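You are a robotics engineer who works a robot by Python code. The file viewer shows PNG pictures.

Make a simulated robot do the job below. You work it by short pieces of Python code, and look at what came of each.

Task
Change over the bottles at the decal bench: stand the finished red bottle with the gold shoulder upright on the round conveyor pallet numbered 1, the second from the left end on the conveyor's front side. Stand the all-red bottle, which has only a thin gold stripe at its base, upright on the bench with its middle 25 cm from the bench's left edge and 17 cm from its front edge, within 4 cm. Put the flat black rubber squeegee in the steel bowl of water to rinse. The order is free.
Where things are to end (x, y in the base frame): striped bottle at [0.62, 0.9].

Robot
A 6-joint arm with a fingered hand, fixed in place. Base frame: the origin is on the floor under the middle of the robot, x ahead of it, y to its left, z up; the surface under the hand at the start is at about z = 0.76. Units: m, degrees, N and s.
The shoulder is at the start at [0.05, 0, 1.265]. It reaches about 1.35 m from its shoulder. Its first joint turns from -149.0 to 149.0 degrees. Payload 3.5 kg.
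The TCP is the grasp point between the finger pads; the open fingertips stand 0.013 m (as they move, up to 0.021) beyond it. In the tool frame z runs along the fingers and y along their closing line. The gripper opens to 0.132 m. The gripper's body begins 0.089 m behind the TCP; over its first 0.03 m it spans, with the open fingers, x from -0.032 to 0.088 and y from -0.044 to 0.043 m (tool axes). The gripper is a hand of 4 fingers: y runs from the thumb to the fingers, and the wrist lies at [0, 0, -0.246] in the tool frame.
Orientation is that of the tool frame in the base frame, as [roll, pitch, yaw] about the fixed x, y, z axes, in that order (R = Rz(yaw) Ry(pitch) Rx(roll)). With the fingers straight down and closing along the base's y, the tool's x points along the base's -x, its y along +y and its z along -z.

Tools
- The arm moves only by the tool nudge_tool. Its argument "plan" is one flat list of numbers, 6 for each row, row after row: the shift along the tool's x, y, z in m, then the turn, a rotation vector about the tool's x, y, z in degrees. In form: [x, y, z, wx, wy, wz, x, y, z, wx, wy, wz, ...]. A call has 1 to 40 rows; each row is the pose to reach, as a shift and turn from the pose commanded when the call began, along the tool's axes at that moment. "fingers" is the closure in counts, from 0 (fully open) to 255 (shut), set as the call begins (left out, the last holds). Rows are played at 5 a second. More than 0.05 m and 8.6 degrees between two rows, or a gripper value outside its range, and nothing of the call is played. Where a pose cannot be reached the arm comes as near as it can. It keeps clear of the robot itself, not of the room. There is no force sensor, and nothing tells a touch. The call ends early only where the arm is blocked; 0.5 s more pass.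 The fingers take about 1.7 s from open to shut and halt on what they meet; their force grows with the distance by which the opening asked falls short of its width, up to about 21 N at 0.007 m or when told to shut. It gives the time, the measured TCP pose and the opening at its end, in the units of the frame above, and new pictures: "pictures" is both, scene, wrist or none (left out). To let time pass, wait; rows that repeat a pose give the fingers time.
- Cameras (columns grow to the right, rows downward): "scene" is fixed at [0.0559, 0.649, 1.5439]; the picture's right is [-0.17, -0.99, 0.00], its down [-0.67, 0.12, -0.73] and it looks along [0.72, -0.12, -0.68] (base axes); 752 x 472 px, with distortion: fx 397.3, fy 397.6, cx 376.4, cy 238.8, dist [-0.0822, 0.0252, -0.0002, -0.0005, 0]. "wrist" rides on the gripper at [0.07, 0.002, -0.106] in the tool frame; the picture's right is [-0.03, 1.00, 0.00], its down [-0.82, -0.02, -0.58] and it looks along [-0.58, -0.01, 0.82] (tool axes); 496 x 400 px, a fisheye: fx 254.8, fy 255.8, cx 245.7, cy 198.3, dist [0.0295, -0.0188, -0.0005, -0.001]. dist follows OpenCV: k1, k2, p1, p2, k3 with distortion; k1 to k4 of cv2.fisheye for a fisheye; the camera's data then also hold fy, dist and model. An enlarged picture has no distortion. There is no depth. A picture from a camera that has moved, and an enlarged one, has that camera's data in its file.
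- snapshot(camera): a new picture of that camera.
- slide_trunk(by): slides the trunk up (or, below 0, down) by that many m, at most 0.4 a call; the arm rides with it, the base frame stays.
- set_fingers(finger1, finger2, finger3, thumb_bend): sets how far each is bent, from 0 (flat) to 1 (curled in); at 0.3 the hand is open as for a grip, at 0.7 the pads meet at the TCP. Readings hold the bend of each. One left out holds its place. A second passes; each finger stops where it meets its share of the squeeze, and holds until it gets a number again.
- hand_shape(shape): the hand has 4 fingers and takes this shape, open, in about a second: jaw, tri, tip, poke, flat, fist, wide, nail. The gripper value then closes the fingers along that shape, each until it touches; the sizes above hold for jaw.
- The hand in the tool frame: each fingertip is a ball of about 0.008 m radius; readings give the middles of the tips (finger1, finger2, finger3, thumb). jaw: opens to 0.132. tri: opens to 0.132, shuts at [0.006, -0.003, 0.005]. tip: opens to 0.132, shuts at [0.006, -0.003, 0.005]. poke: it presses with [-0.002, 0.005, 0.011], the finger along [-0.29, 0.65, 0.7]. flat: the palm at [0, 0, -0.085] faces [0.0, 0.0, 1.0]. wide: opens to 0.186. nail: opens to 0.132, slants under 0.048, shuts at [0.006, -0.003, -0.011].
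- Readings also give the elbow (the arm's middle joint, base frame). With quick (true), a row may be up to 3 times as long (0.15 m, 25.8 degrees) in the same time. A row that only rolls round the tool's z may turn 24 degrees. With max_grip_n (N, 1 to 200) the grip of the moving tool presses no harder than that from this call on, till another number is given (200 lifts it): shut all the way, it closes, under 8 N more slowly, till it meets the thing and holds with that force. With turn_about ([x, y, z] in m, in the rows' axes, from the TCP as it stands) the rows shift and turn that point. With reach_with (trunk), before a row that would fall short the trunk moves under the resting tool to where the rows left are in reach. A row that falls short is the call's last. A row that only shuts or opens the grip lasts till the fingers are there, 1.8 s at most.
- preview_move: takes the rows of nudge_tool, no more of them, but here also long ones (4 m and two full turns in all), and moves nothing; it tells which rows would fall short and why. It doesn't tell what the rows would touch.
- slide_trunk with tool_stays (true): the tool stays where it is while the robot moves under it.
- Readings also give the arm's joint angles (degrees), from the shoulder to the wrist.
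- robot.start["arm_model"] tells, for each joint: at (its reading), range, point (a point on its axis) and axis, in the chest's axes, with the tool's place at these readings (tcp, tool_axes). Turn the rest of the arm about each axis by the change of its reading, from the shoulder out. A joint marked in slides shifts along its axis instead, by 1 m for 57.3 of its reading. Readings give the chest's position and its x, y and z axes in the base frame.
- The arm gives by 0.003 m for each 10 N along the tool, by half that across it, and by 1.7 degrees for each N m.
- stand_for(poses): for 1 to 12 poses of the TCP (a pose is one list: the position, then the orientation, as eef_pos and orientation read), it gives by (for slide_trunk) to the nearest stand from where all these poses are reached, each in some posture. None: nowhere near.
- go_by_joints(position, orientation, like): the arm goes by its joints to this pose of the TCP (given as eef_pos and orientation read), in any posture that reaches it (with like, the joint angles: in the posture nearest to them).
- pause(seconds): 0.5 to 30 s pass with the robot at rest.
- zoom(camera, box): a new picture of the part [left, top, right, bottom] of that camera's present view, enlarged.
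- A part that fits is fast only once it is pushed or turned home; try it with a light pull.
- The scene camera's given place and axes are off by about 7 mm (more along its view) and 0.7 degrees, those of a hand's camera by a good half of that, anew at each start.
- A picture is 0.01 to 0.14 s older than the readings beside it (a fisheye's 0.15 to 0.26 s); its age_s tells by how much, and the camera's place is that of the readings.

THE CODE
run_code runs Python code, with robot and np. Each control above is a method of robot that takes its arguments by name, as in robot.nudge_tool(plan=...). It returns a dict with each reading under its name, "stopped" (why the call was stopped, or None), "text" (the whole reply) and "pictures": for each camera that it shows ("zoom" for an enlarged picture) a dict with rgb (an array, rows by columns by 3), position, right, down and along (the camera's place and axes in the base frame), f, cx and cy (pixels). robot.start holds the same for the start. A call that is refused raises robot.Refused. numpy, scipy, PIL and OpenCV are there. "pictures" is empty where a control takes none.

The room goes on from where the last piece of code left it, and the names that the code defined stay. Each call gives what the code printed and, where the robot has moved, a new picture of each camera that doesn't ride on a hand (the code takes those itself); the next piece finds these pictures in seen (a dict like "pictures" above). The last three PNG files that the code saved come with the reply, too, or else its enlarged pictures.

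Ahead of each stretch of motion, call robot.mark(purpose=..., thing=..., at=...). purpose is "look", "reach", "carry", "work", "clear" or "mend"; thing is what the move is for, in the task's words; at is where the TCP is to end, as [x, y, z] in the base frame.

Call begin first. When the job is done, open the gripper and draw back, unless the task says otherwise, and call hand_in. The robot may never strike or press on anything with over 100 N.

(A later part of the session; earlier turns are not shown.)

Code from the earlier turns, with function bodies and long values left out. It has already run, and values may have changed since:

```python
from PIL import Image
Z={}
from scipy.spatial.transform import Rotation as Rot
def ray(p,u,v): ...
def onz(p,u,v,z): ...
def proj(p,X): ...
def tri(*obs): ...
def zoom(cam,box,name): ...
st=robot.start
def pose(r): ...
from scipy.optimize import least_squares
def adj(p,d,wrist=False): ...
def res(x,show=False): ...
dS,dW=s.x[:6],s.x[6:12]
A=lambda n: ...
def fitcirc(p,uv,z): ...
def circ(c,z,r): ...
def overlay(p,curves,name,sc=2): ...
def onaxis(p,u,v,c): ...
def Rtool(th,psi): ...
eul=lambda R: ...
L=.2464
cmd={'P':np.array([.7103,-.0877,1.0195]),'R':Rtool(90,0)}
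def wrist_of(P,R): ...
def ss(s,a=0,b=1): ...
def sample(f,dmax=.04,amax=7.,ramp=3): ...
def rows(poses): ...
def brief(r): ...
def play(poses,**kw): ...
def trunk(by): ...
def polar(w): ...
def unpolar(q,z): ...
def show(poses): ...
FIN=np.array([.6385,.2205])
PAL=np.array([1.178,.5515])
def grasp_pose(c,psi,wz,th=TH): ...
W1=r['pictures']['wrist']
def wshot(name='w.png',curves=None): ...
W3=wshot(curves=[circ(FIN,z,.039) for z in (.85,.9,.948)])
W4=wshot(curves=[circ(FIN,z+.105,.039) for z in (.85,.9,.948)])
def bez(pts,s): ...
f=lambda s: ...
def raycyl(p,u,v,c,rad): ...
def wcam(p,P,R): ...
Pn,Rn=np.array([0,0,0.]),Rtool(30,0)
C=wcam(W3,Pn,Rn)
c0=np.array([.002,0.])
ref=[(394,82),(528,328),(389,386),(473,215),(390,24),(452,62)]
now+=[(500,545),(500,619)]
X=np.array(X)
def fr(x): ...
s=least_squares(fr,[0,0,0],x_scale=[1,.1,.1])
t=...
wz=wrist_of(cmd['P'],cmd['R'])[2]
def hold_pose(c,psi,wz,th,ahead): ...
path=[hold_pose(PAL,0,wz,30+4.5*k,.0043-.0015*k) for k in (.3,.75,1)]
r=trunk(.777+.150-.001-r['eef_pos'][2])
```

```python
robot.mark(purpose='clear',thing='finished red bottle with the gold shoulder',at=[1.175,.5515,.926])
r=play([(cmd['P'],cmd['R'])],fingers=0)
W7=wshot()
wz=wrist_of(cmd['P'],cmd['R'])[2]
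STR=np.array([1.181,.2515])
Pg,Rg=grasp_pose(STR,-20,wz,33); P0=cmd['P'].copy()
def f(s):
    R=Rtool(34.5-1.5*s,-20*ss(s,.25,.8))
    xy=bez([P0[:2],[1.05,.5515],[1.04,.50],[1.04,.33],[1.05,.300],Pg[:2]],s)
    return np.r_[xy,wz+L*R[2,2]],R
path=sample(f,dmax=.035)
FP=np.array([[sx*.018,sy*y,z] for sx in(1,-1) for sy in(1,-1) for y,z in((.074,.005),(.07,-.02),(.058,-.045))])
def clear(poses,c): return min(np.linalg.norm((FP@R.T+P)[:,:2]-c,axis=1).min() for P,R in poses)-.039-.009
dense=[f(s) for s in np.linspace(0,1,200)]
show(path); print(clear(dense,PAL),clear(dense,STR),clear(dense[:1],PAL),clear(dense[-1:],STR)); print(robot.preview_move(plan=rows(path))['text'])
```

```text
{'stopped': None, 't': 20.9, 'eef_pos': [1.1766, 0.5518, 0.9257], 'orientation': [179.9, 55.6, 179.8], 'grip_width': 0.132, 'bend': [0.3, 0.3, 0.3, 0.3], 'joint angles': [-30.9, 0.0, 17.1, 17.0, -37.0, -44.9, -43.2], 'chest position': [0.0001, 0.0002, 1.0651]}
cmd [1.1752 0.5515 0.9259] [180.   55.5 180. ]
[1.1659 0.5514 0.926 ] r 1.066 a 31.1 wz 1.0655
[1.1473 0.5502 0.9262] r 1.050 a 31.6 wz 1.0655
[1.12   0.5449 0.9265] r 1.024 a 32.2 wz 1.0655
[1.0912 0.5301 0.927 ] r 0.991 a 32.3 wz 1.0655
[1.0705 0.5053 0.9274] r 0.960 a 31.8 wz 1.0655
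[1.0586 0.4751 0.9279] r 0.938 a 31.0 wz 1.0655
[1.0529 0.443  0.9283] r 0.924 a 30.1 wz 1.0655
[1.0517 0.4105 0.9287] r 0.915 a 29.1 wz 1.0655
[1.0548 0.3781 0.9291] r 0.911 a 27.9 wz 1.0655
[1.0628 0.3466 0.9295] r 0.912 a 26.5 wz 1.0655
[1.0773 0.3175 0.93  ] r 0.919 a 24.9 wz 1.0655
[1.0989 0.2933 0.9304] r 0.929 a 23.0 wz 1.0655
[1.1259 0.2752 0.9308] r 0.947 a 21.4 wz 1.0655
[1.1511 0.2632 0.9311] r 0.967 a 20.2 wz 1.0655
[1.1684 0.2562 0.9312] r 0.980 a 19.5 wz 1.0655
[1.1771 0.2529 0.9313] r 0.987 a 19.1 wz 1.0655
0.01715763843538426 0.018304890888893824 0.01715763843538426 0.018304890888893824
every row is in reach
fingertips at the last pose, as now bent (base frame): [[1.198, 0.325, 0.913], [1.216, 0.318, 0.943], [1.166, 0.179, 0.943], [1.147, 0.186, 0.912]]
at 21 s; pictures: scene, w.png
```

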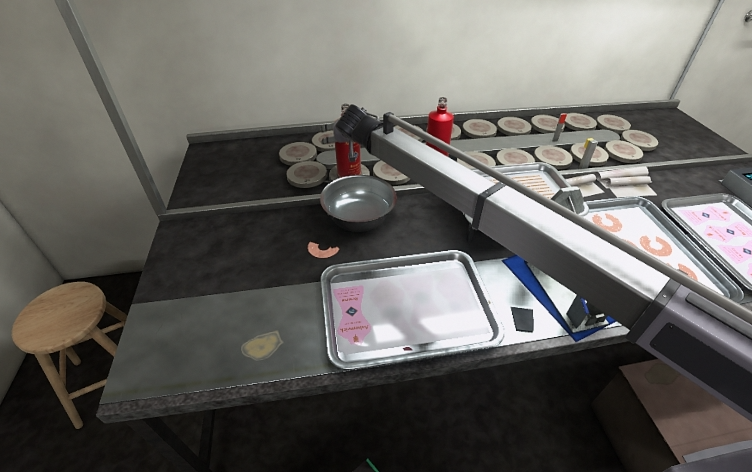

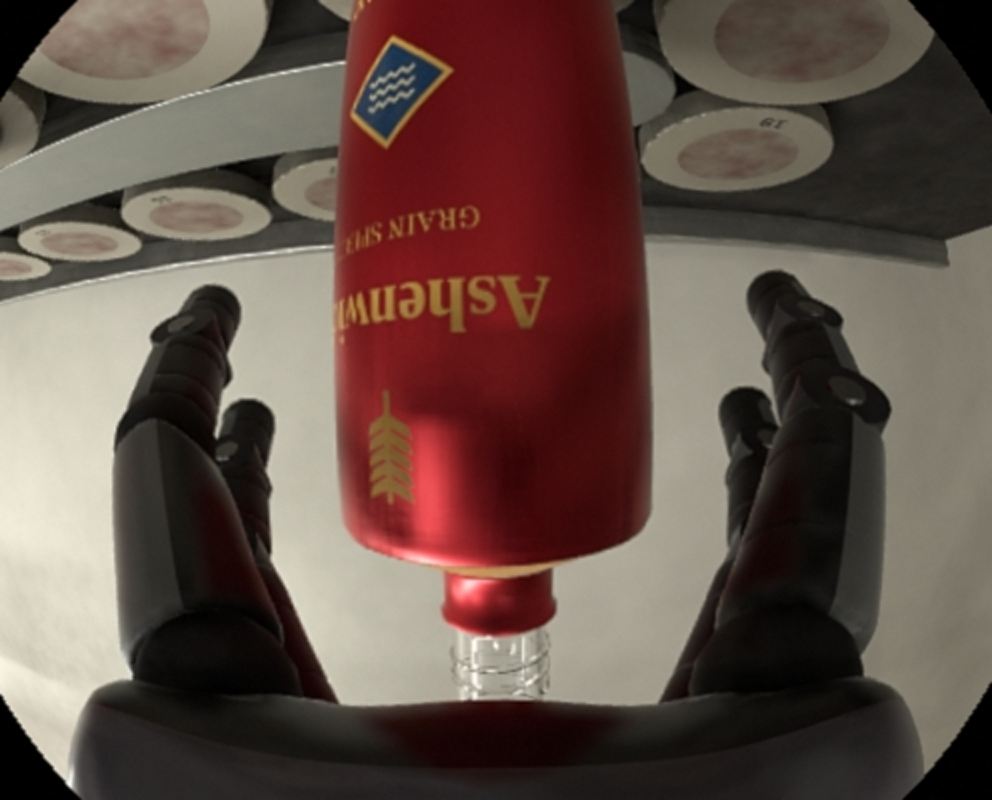

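```python
robot.mark(purpose='reach',thing='all-red bottle with the thin gold stripe',at=[float(x) for x in Pg])
r=play(path)
W8=wshot(curves=[circ(STR,z,.039) for z in (.87,.92,.964)])
p=zoom('scene',[300,80,480,220],'o')
overlay(A('o'),[circ(PAL,.777,.039),circ(PAL,.963,.039),circ(PAL,1.016,.013)],'z_o.png')
```

```text
{'stopped': None, 't': 24.6, 'eef_pos': [1.1786, 0.2534, 0.9312], 'orientation': [179.8, 56.9, 159.8], 'grip_width': 0.1319, 'bend': [0.3, 0.3, 0.3, 0.3], 'joint angles': [-19.1, 0.0, 14.6, 14.5, -44.1, -49.4, -33.8], 'chest position': [0.0004, -0.0004, 1.0654]}
cmd [1.1771 0.2529 0.9313] [180.  57. 160.]
o (472, 752, 3) 1313.0 329.6 533.7 [ 0.7184 -0.1245 -0.6844]
at 25 s; pictures: scene, w.png, z_o.png
```

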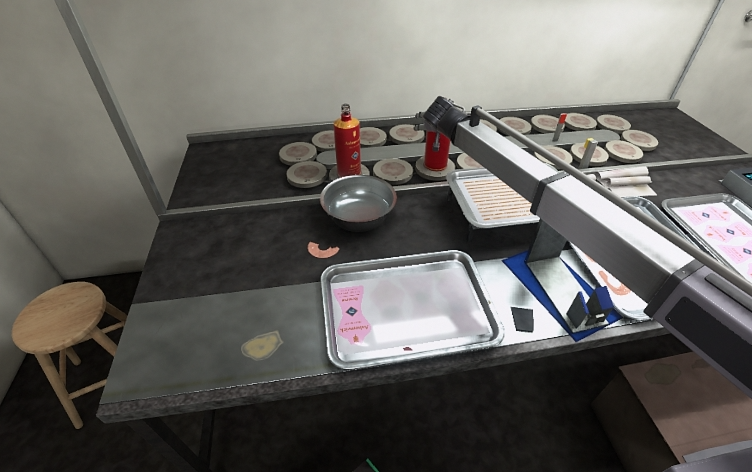

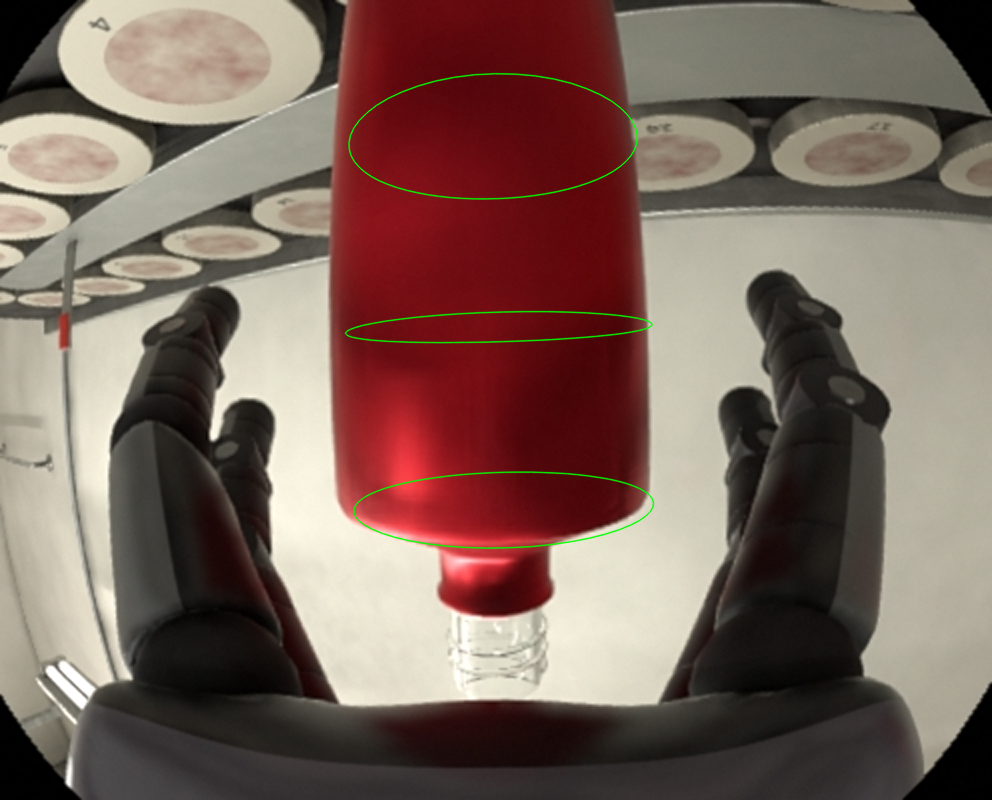

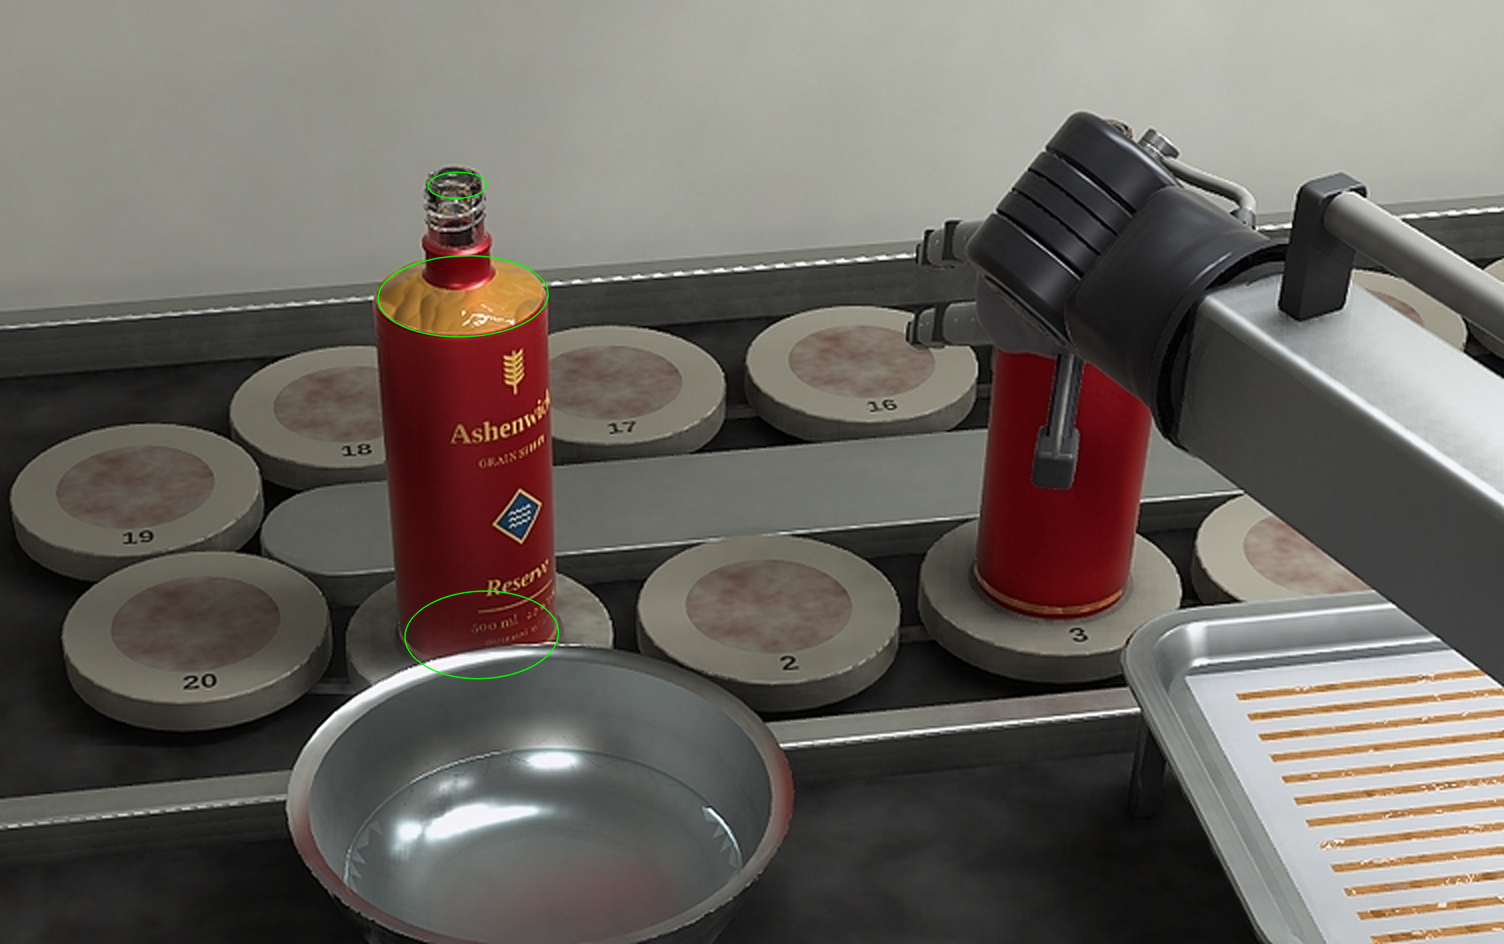

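```python
r=play([(cmd['P'],cmd['R'])],fingers=255); print(r['fingertips'])
W9=robot.snapshot(camera='wrist')['pictures']['wrist']; zg=r['eef_pos'][2]
TGT=np.array([.62,.90])
if .065<r['grip_width']<.08:
    robot.mark(purpose='carry',thing='all-red bottle with the thin gold stripe',at=[.617,.897,.914])
    r=trunk(.088)
W10=wshot()
wz=wrist_of(cmd['P'],cmd['R'])[2]
f=lambda s: hold_pose(bez([STR,[.98,.52],TGT],s),-20+65*s,wz,33+4*ss(s,.5,1),.0042-.0015*s)
path=sample(f,ramp=4); show(path); print(robot.preview_move(plan=rows(path))['text'])
dense=[f(s) for s in np.linspace(0,1,200)]; print(clear(dense,PAL),min(np.linalg.norm(P[:2]-[1.01,.27]) for P,R in dense))
p=zoom('scene',[150,270,330,400],'o')
overlay(A('o'),[circ(TGT,.761,.039)],'z_o.png',1)
```

```text
{'stopped': None, 't': 27.6, 'eef_pos': [1.1781, 0.2539, 0.9307], 'orientation': [179.8, 56.6, 159.8], 'grip_width': 0.0712, 'bend': [0.5, 0.5, 0.48, 0.48], 'joint angles': [-19.1, 0.0, 14.6, 14.5, -43.9, -49.6, -33.9], 'chest position': [0.0002, -0.0004, 1.0654]}
cmd [1.1771 0.2529 0.9313] [180.  57. 160.]
[[0.0177, 0.042, 0.0054], [-0.018, 0.0415, 0.005], [-0.0177, -0.0448, 0.0047], [0.019, -0.046, 0.0053]]
{'stopped': None, 't': 29.2, 'eef_pos': [1.1778, 0.2541, 1.0191], 'orientation': [-180.0, 56.9, 159.9], 'grip_width': 0.0712, 'bend': [0.5, 0.5, 0.48, 0.48], 'joint angles': [-19.2, 0.0, 14.6, 14.5, -44.2, -49.5, -33.7], 'chest position': [0.0007, 0.0003, 1.1544]}
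cmd [1.1771 0.2529 1.0193]
[1.1717 0.26   1.0193] r 0.983 a 19.5 wz 1.1535
[1.161  0.2741 1.0193] r 0.974 a 20.2 wz 1.1535
[1.1447 0.2951 1.0193] r 0.960 a 21.3 wz 1.1535
[1.1229 0.323  1.0193] r 0.944 a 22.7 wz 1.1535
[1.0981 0.3542 1.0193] r 0.927 a 24.4 wz 1.1535
[1.0731 0.3852 1.0193] r 0.911 a 26.2 wz 1.1535
[1.0479 0.416  1.0193] r 0.896 a 28.0 wz 1.1535
[1.0224 0.4466 1.0193] r 0.883 a 29.8 wz 1.1535
[0.9968 0.4771 1.0193] r 0.871 a 31.7 wz 1.1535
[0.971  0.5075 1.0193] r 0.861 a 33.7 wz 1.1535
[0.945  0.5377 1.0193] r 0.852 a 35.6 wz 1.1535
[0.9189 0.5678 1.0191] r 0.845 a 37.6 wz 1.1535
[0.8927 0.5977 1.0184] r 0.839 a 39.7 wz 1.1535
[0.8663 0.6276 1.0171] r 0.836 a 41.7 wz 1.1535
[0.8398 0.6573 1.0156] r 0.834 a 43.8 wz 1.1535
[0.8132 0.6869 1.0139] r 0.833 a 45.8 wz 1.1535
[0.7865 0.7164 1.0121] r 0.835 a 47.9 wz 1.1535
[0.7597 0.7458 1.0104] r 0.837 a 49.9 wz 1.1535
[0.7328 0.7751 1.0088] r 0.841 a 52.0 wz 1.1535
[0.7058 0.8044 1.0074] r 0.847 a 54.1 wz 1.1535
[0.6787 0.8336 1.0063] r 0.853 a 56.1 wz 1.1535
[0.6545 0.8594 1.0056] r 0.860 a 57.9 wz 1.1535
[0.6363 0.8788 1.0053] r 0.866 a 59.2 wz 1.1535
[0.6242 0.8917 1.0052] r 0.870 a 60.1 wz 1.1535
[0.6181 0.8981 1.0052] r 0.872 a 60.5 wz 1.1535
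every row is in reach
fingertips at the last pose, as now bent (base frame): [[0.584, 0.923, 0.986], [0.6, 0.938, 1.015], [0.661, 0.877, 1.015], [0.646, 0.861, 0.986]]
0.07799814944674897 0.12141229029570685
o (472, 752, 3) 1378.9 863.8 -108.4 [ 0.7184 -0.1245 -0.6844]
at 29 s; pictures: scene, w.png, z_o.png
```

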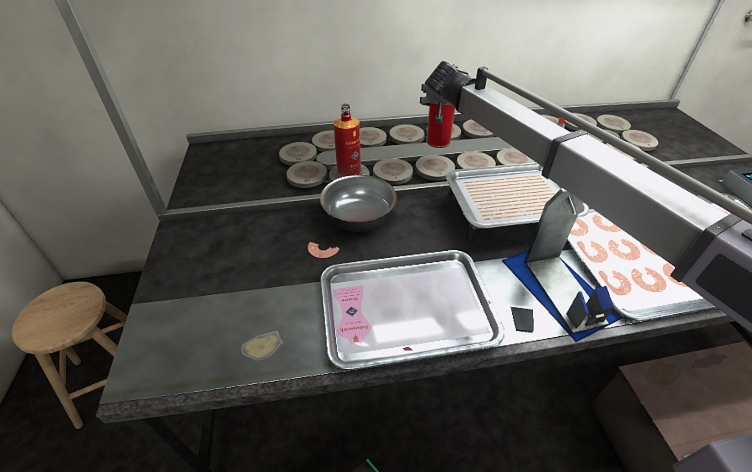

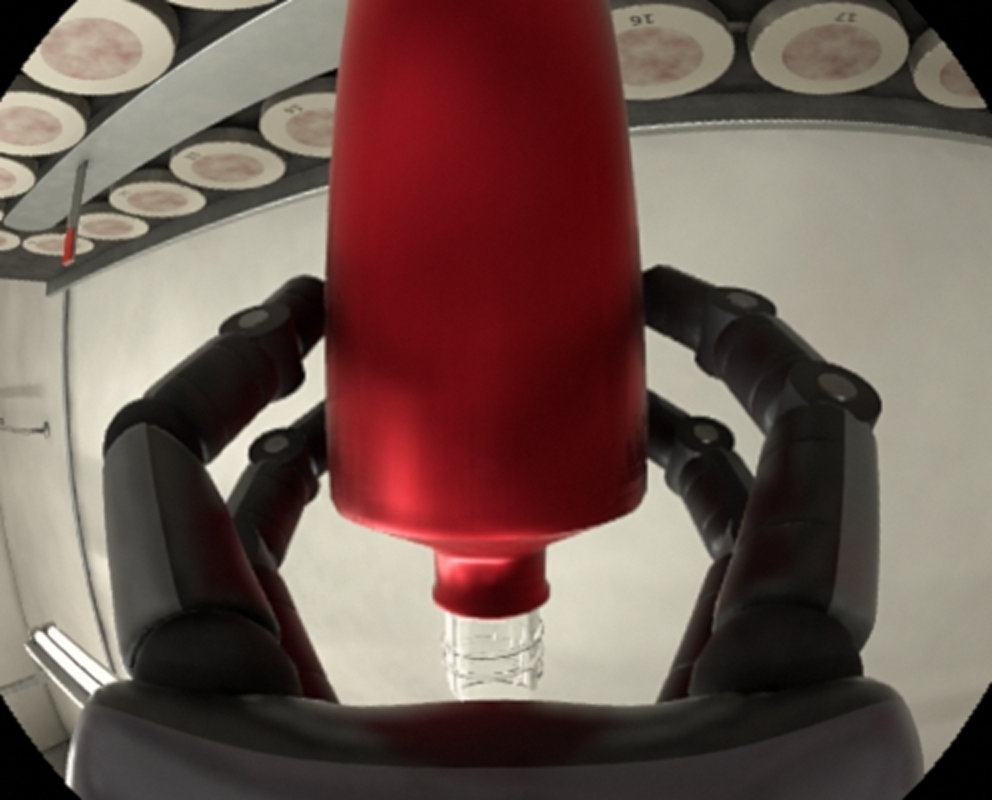

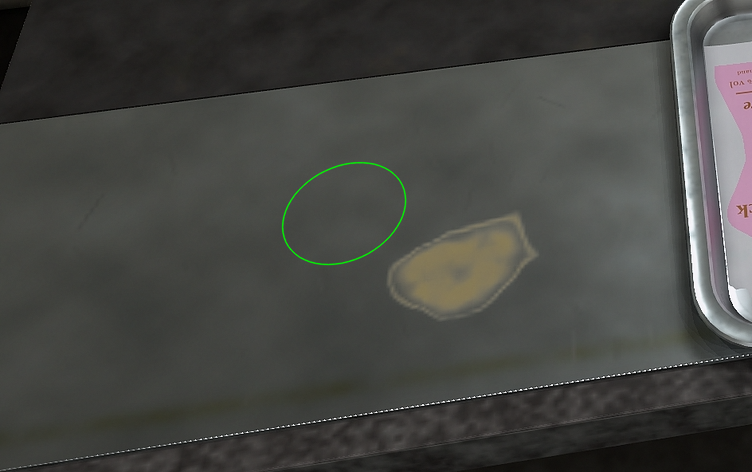

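```python
r=play(path); print(r['fingertips'])
W11=wshot()
p=zoom('scene',[130,200,330,360],'o')
zb=r['eef_pos'][2]-(zg-.778)
overlay(A('o'),[circ(TGT,.761,.039),circ(TGT,zb,.039),circ(TGT,zb+.186,.039),circ(TGT,zb+.239,.013)],'z_o.png'); print(zb)
```

```text
{'stopped': None, 't': 34.7, 'eef_pos': [0.6201, 0.8982, 1.0051], 'orientation': [-179.6, 52.9, -134.6], 'grip_width': 0.0711, 'bend': [0.5, 0.51, 0.48, 0.48], 'joint angles': [-60.5, 0.0, 11.3, 11.2, -19.5, -39.7, -65.5], 'chest position': [0.0003, 0.0006, 1.1541]}
cmd [0.6181 0.8981 1.0052] [ 180.   53. -135.]
[[0.0184, 0.041, 0.0057], [-0.0187, 0.0401, 0.0054], [-0.0177, -0.0448, 0.0047], [0.019, -0.046, 0.0053]]
o (472, 752, 3) 1132.7 805.9 113.7 [ 0.7184 -0.1245 -0.6844]
0.8524000000000002
at 35 s; pictures: scene, w.png, z_o.png
```

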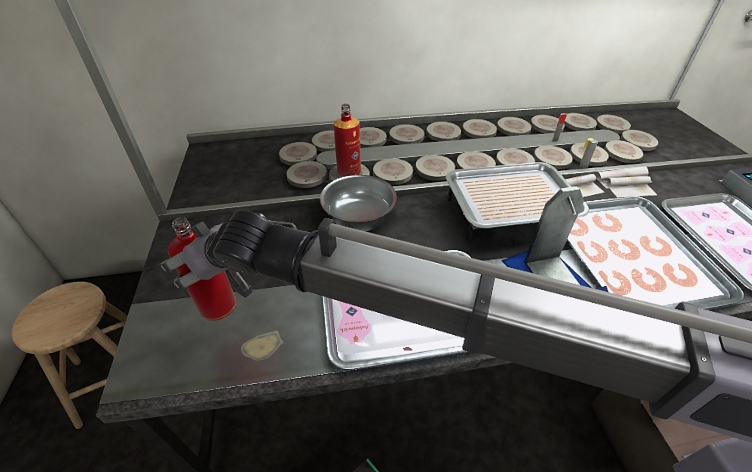

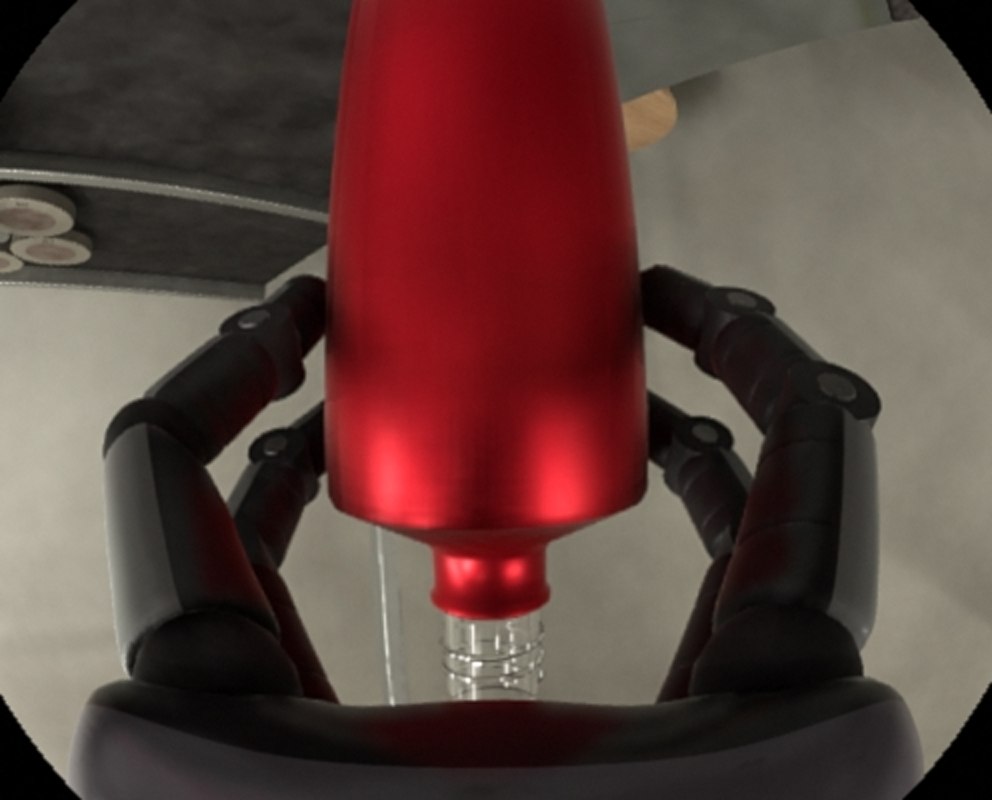

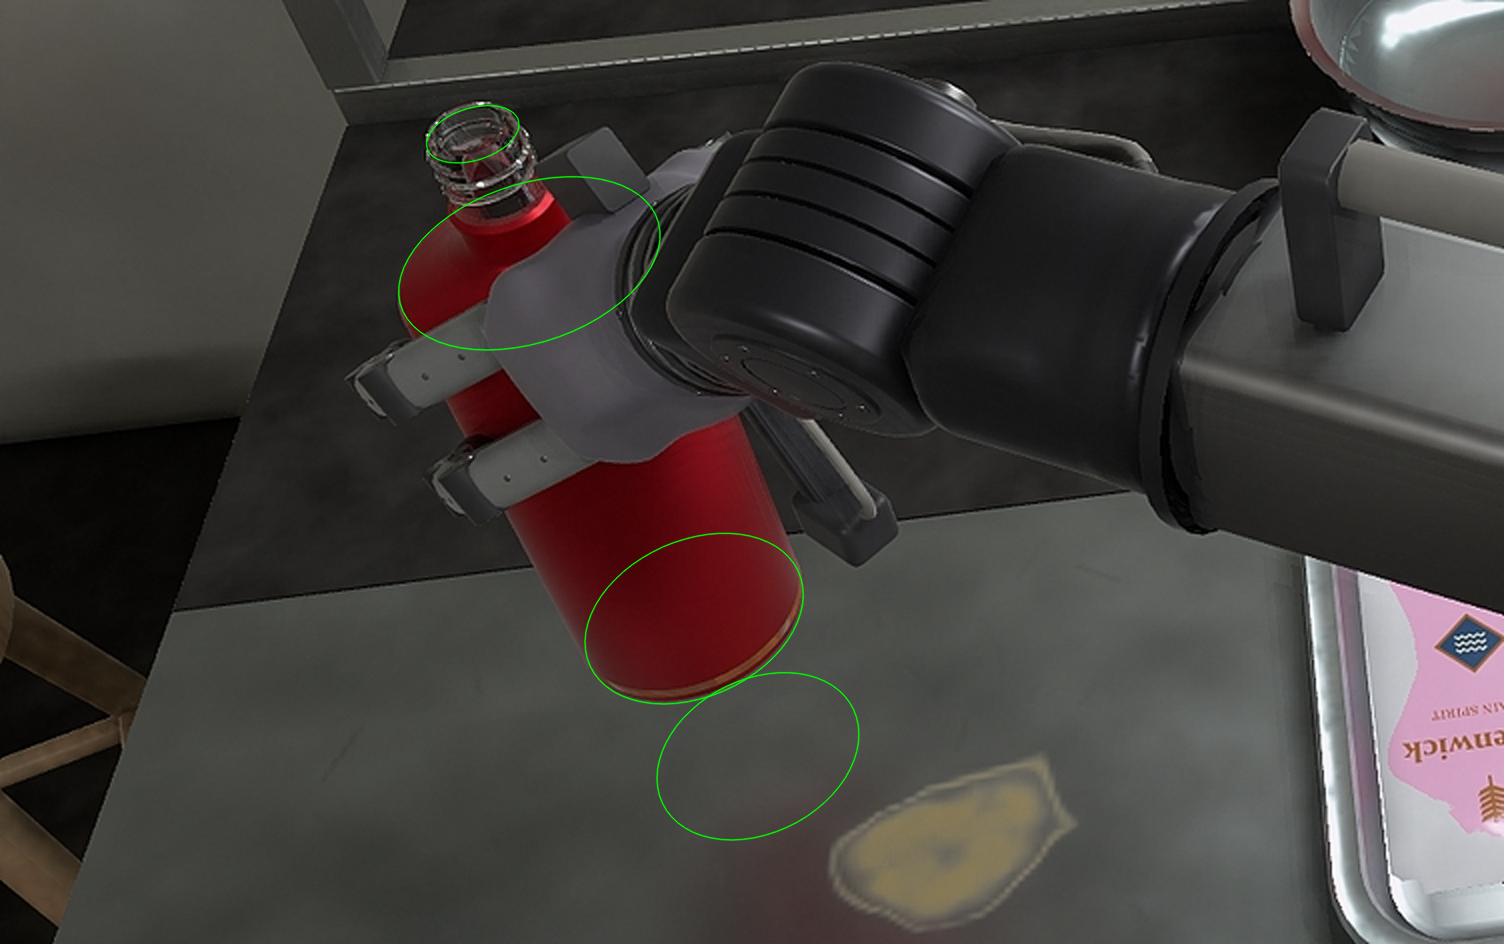

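```python
r=trunk(-.092)
W12=wshot()
p=zoom('scene',[130,220,330,380],'o')
overlay(A('o'),[circ(TGT,.761,.039),circ(TGT,.761+.239,.013)],'z_o.png')
```

```text
{'stopped': None, 't': 36.2, 'eef_pos': [0.6176, 0.8971, 0.9156], 'orientation': [-179.7, 53.2, -134.5], 'grip_width': 0.0711, 'bend': [0.5, 0.51, 0.48, 0.48], 'joint angles': [-60.5, 0.0, 11.2, 11.2, -19.5, -39.5, -65.6], 'chest position': [-0.0006, -0.0018, 1.0616]}
cmd [0.6181 0.8981 0.9132]
o (472, 752, 3) 1129.1 805.4 54.9 [ 0.7184 -0.1245 -0.6844]
at 36 s; pictures: scene, w.png, z_o.png
```

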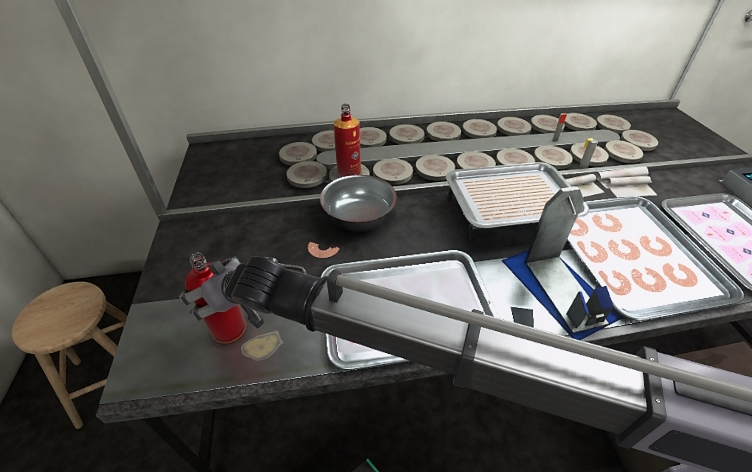

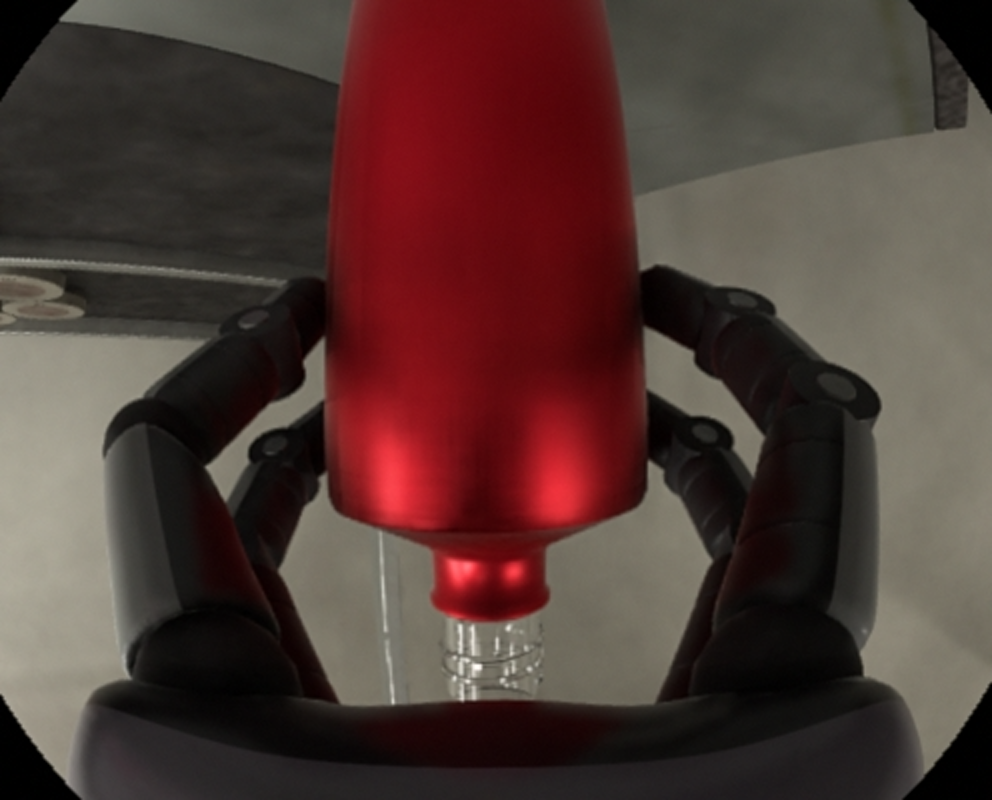

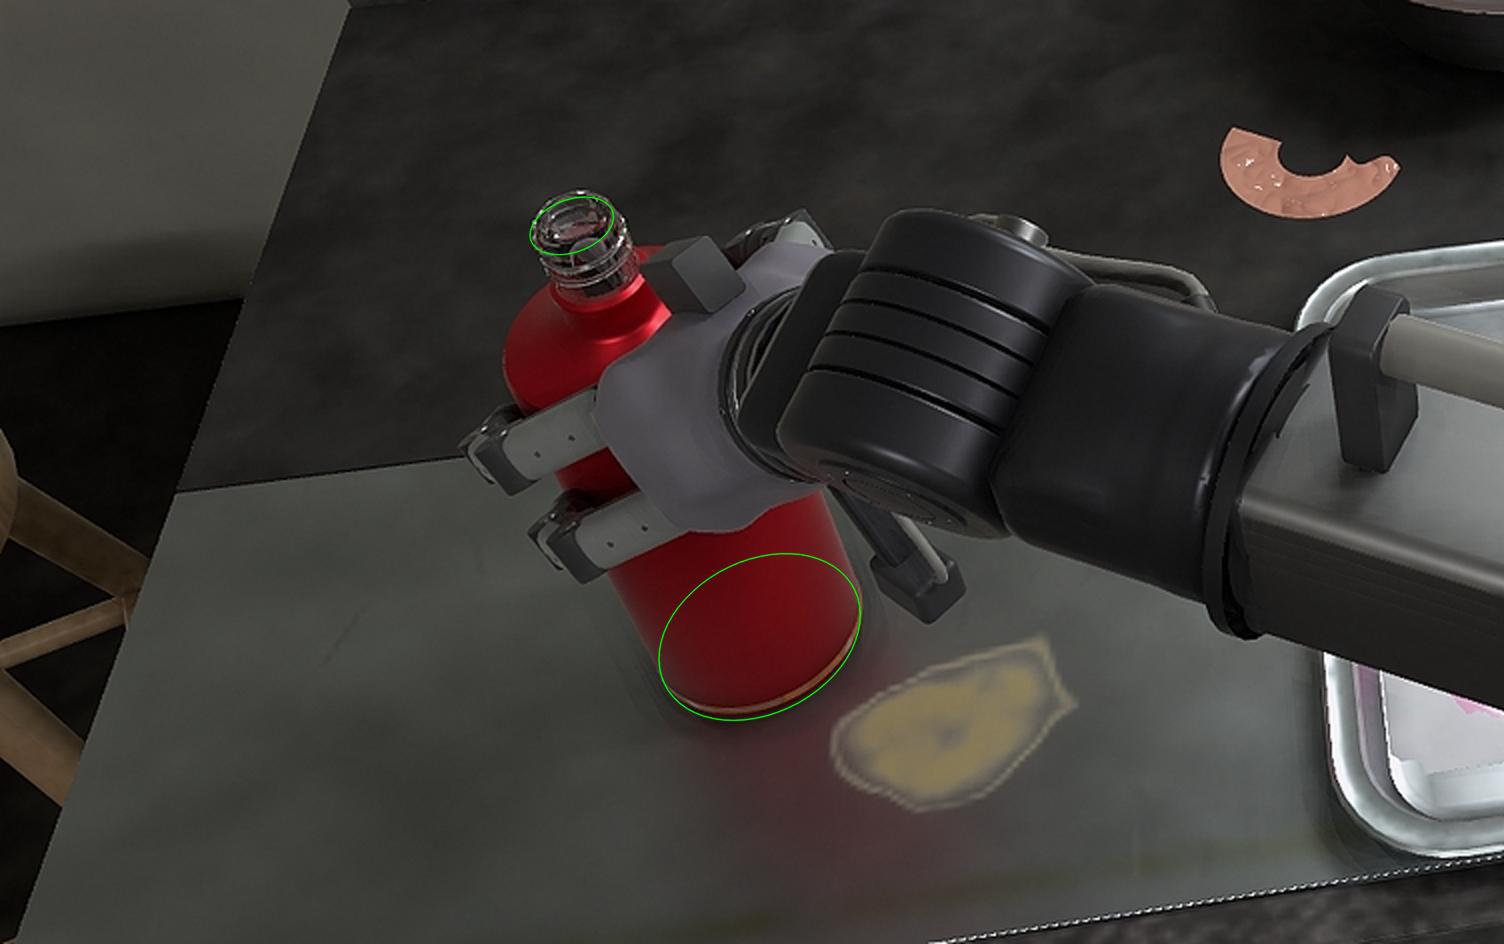

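```python
P0=cmd['P'].copy(); R0=cmd['R'].copy()
f=lambda s: (np.r_[bez([P0[:2],P0[:2]+[-.05,-.05],P0[:2]+[-.068,-.095]],s),P0[2]],R0)
path=sample(f,ramp=2); print(clear([f(s) for s in np.linspace(0,1,50)],TGT),clear([f(1)],TGT))
robot.mark(purpose='clear',thing='all-red bottle with the thin gold stripe',at=[float(x) for x in path[-1][0]])
r=play([(cmd['P'],cmd['R'])],fingers=0)
if r['grip_width']>.12:
    r=play(path)
    robot.mark(purpose='reach',thing='flat black rubber squeegee',at=[.52,.22,.76])
    r=robot.hand_shape(shape='nail'); brief(r); print(r['fingertips'])
W13=wshot()
p=zoom('scene',[130,220,330,380],'o')
overlay(A('o'),[circ(TGT,.761,.039),circ(TGT,.761+.239,.013)],'z_o.png',1)
im=Z['d']['rgb'][200:420,220:430].astype(float); im=(255*np.clip(im/110,0,1)**.6).astype(np.uint8)
Image.fromarray(im).resize((840,880),Image.BICUBIC).save('sq.png')
```

```text
0.01632083337538033 0.06883845981233812
{'stopped': None, 't': 38.0, 'eef_pos': [0.6175, 0.8992, 0.9117], 'orientation': [-179.6, 52.7, -134.6], 'grip_width': 0.1319, 'bend': [0.3, 0.3, 0.3, 0.3], 'joint angles': [-60.5, 0.0, 11.3, 11.2, -19.3, -39.9, -65.7], 'chest position': [-0.0004, -0.0013, 1.0614]}
cmd [0.6181 0.8981 0.9132] [ 180.   53. -135.]
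{'stopped': None, 't': 39.4, 'eef_pos': [0.5514, 0.8019, 0.9127], 'orientation': [-179.6, 53.1, -134.6], 'grip_width': 0.1319, 'bend': [0.3, 0.3, 0.3, 0.3], 'joint angles': [-61.4, 0.0, 7.9, 7.8, -20.6, -39.9, -64.2], 'chest position': [-0.0001, -0.0011, 1.0597]}
cmd [0.5501 0.8031 0.9132] [ 180.   53. -135.]
{'stopped': None, 't': 40.3, 'eef_pos': [0.5517, 0.8023, 0.9123], 'orientation': [-179.6, 53.0, -134.6], 'grip_width': 0.1319, 'bend': [0.3, 0.3, 0.3, 0.3], 'joint angles': [-61.4, 0.0, 7.9, 7.9, -20.5, -40.0, -64.2], 'chest position': [-0.0001, -0.0011, 1.0597]}
[[0.0181, 0.0741, 0.0057], [-0.018, 0.0737, 0.0065], [-0.0177, -0.0744, 0.0053], [0.0184, -0.0739, 0.0049]]
o (472, 752, 3) 1129.1 805.4 54.9 [ 0.7184 -0.1245 -0.6844]
at 40 s; pictures: scene, w.png, z_o.png, sq.png
```

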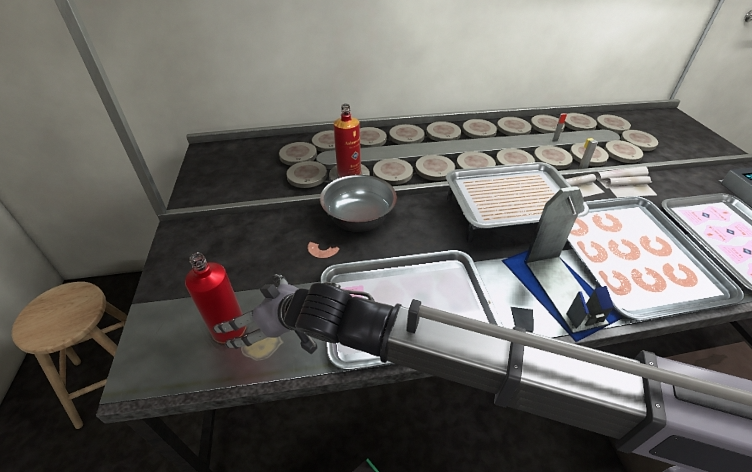

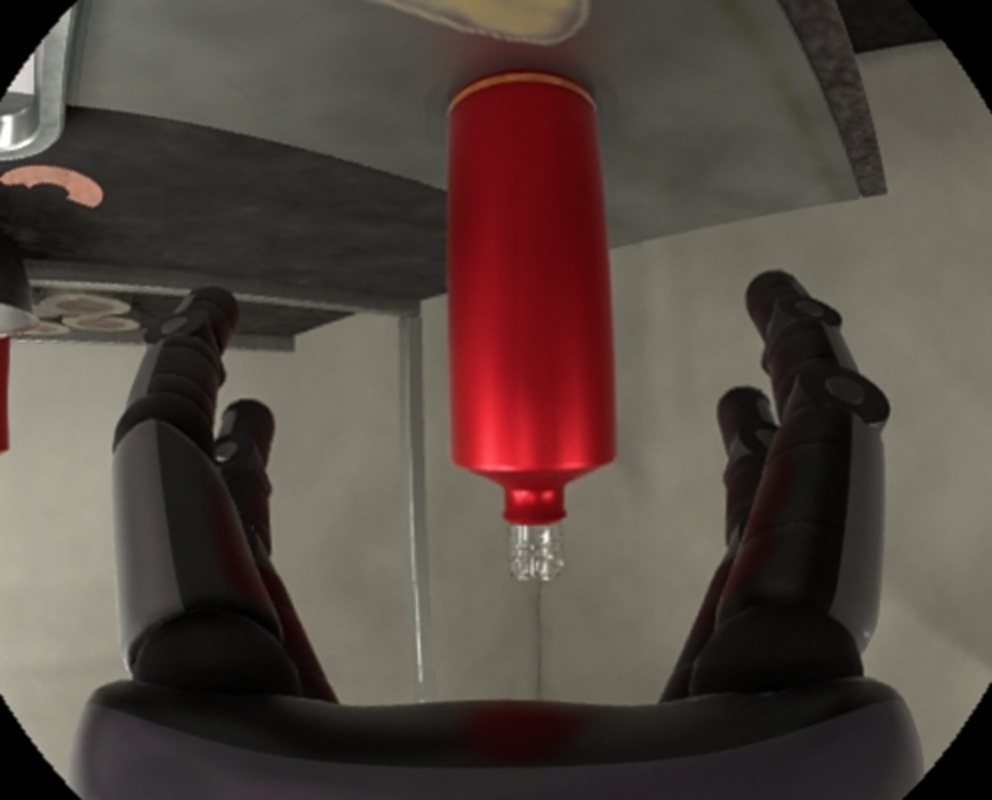

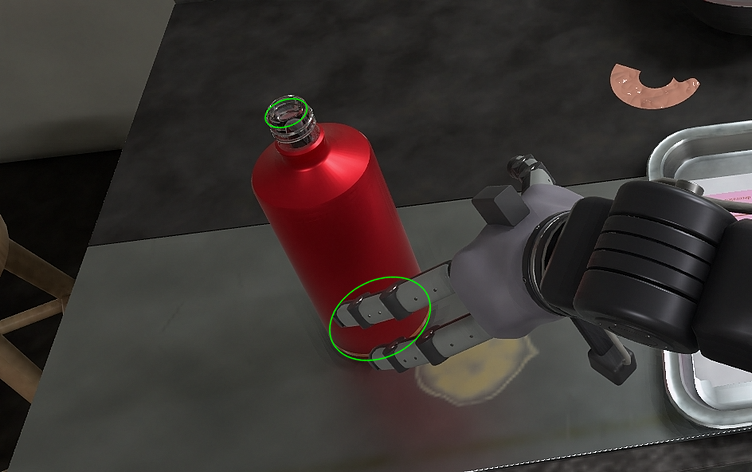

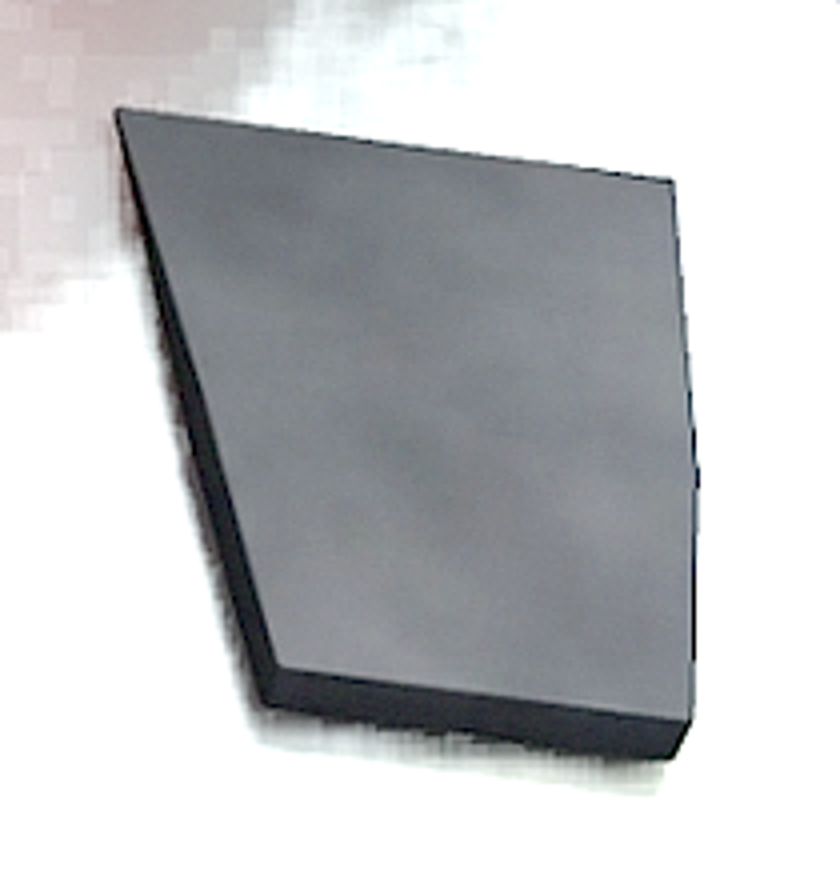

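```python
H=adj(Z['h'],dW)
print('rim',tri((A('d'),117,198),(H,351.5,249)))
SQ={n:tri((A('d'),*a),(H,*b))[0] for n,a,b in(('a',(249,227),(285.5,246)),('b',(389,245),(249,225.5)),('c',(393,380),(328.5,119)),('d',(289,366),(356.5,137.5)))}
print(SQ)
SQ={n:onz(A('d'),*a,z) for n,a,z in(('a',(249,227),.7625),('b',(389,245),.7625),('c',(393,380),.7675),('d',(289,366),.7675),('c0',(388,389),.761),('d0',(285,376),.761),('e',(394.5,320),.7675))}
print(SQ)
m0=(SQ['c']+SQ['d'])/2; m1=(SQ['a']+SQ['b'])/2; ax=(m1-m0)[:2]; PSI=np.degrees(np.arctan2(ax[1],ax[0])); print(m0,m1,PSI,np.linalg.norm(ax),np.linalg.norm(SQ['c']-SQ['d']),np.linalg.norm(SQ['a']-SQ['b']))
G=(m0+.3*(m1-m0))[:2]
Rg=Rtool(90,PSI); Pg=np.r_[G,0]-Rg@[.008,-.002,0]
w0=wrist_of(cmd['P'],cmd['R']); wz=w0[2]; Pg[2]=wz-L
def f(s):
    R=Rtool(37+53*(.6*s+.4*s**3),45+(PSI-45)*ss(s))
    w=np.r_[bez([w0[:2],[.40,.42],Pg[:2]],s),wz]
    return w+L*R[:,2],R
path=sample(f); show(path); print(robot.preview_move(plan=rows(path))['text']); print(clear([f(s) for s in np.linspace(0,1,100)],TGT))
print([round(float(min((FP@R.T+P)[:,2])-.008),3) for P,R in path])
```

```text
rim (array([0.582 , 0.2848, 0.7809]), [0.0006, 0.0006])
{'a': array([0.5738, 0.2296, 0.7618]), 'b': array([0.5568, 0.1794, 0.7623]), 'c': array([0.4955, 0.2087, 0.7678]), 'd': array([0.5068, 0.2434, 0.7672])}
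{'a': array([0.5732, 0.2299, 0.7625]), 'b': array([0.556 , 0.1792, 0.7625]), 'c': array([0.4952, 0.2083, 0.7675]), 'd': array([0.5073, 0.2439, 0.7675]), 'c0': array([0.4955, 0.2082, 0.761 ]), 'd0': array([0.5072, 0.2439, 0.761 ]), 'e': array([0.5199, 0.1958, 0.7675])}
[0.5012 0.2261 0.7675] [0.5646 0.2046 0.7625] -18.77266360413473 0.06693385912963862 0.037624826156974704 0.053584720184187466
[0.5487 0.7923 0.9111] r 0.747 a 61.1 wz 1.0615
[0.5473 0.7705 0.907 ] r 0.731 a 60.5 wz 1.0615
[0.5475 0.7377 0.9013] r 0.709 a 59.5 wz 1.0615
[0.5502 0.6995 0.895 ] r 0.685 a 58.2 wz 1.0615
[0.5542 0.6614 0.8891] r 0.664 a 56.9 wz 1.0615
[0.5586 0.6232 0.8832] r 0.645 a 55.4 wz 1.0615
[0.5629 0.5851 0.8774] r 0.627 a 53.9 wz 1.0615
[0.5665 0.5468 0.8716] r 0.610 a 52.3 wz 1.0615
[0.5692 0.5086 0.8657] r 0.595 a 50.6 wz 1.0615
[0.5705 0.4702 0.8596] r 0.580 a 48.6 wz 1.0615
[0.5703 0.4319 0.8533] r 0.567 a 46.5 wz 1.0615
[0.5684 0.3937 0.8466] r 0.555 a 44.1 wz 1.0615
[0.5646 0.3557 0.8395] r 0.543 a 41.4 wz 1.0615
[0.559  0.3194 0.8324] r 0.534 a 38.3 wz 1.0615
[0.552  0.2866 0.8256] r 0.527 a 34.9 wz 1.0615
[0.5439 0.2578 0.8198] r 0.524 a 31.2 wz 1.0615
[0.5363 0.2368 0.8163] r 0.523 a 27.8 wz 1.0615
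[0.5311 0.2246 0.8152] r 0.525 a 25.7 wz 1.0615
[0.5285 0.219  0.8151] r 0.526 a 24.6 wz 1.0615
every row is in reach
fingertips at the last pose, as now bent (base frame): [[0.536, 0.295, 0.811], [0.57, 0.283, 0.81], [0.523, 0.143, 0.811], [0.488, 0.155, 0.811]]
0.06883845981233812
[0.886, 0.882, 0.876, 0.87, 0.865, 0.859, 0.854, 0.848, 0.843, 0.837, 0.831, 0.825, 0.819, 0.813, 0.808, 0.803, 0.802, 0.802, 0.802]
at 40 s; pictures: scene
```

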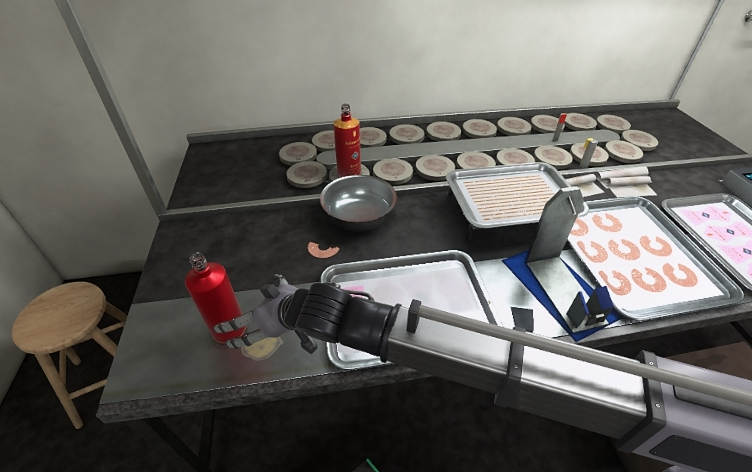

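```python
robot.mark(purpose='reach',thing='flat black rubber squeegee',at=[float(Pg[0]),float(Pg[1]),.76])
r=play(path,fingers=163); print(r['fingertips'],r['shape'])
sqc=np.array([SQ[k] for k in 'abcda'])
P,R=pose(r); T=np.array(r['fingertips'])@R.T+P; print(T)
W14=wshot(curves=[sqc]+[circ(t,t[2],.002) for t in T])
p=zoom('scene',[460,240,600,350],'o')
```

```text
{'stopped': None, 't': 44.6, 'eef_pos': [0.5297, 0.2185, 0.8145], 'orientation': [-180.0, 0.0, 161.2], 'grip_width': 0.0484, 'bend': [0.59, 0.59, 0.59, 0.41], 'joint angles': [-24.5, 0.0, 1.4, 1.3, 0.0, -90.0, -46.7], 'chest position': [-0.0001, -0.0011, 1.0598]}
cmd [0.5285 0.219  0.8151] [180.    0.  161.2]
[[0.0177, 0.0315, -0.0112], [-0.018, 0.0318, -0.011], [-0.0181, -0.0325, -0.0113], [0.0186, -0.0319, -0.0104]] nail
[[0.5231 0.254  0.8257]
 [0.557  0.2428 0.8255]
 [0.5364 0.1819 0.8258]
 [0.5018 0.1943 0.8249]]
o (472, 752, 3) 1650.7 -278.0 -5.1 [ 0.7184 -0.1245 -0.6844]
at 45 s; pictures: scene, w.png, z_o.png
```

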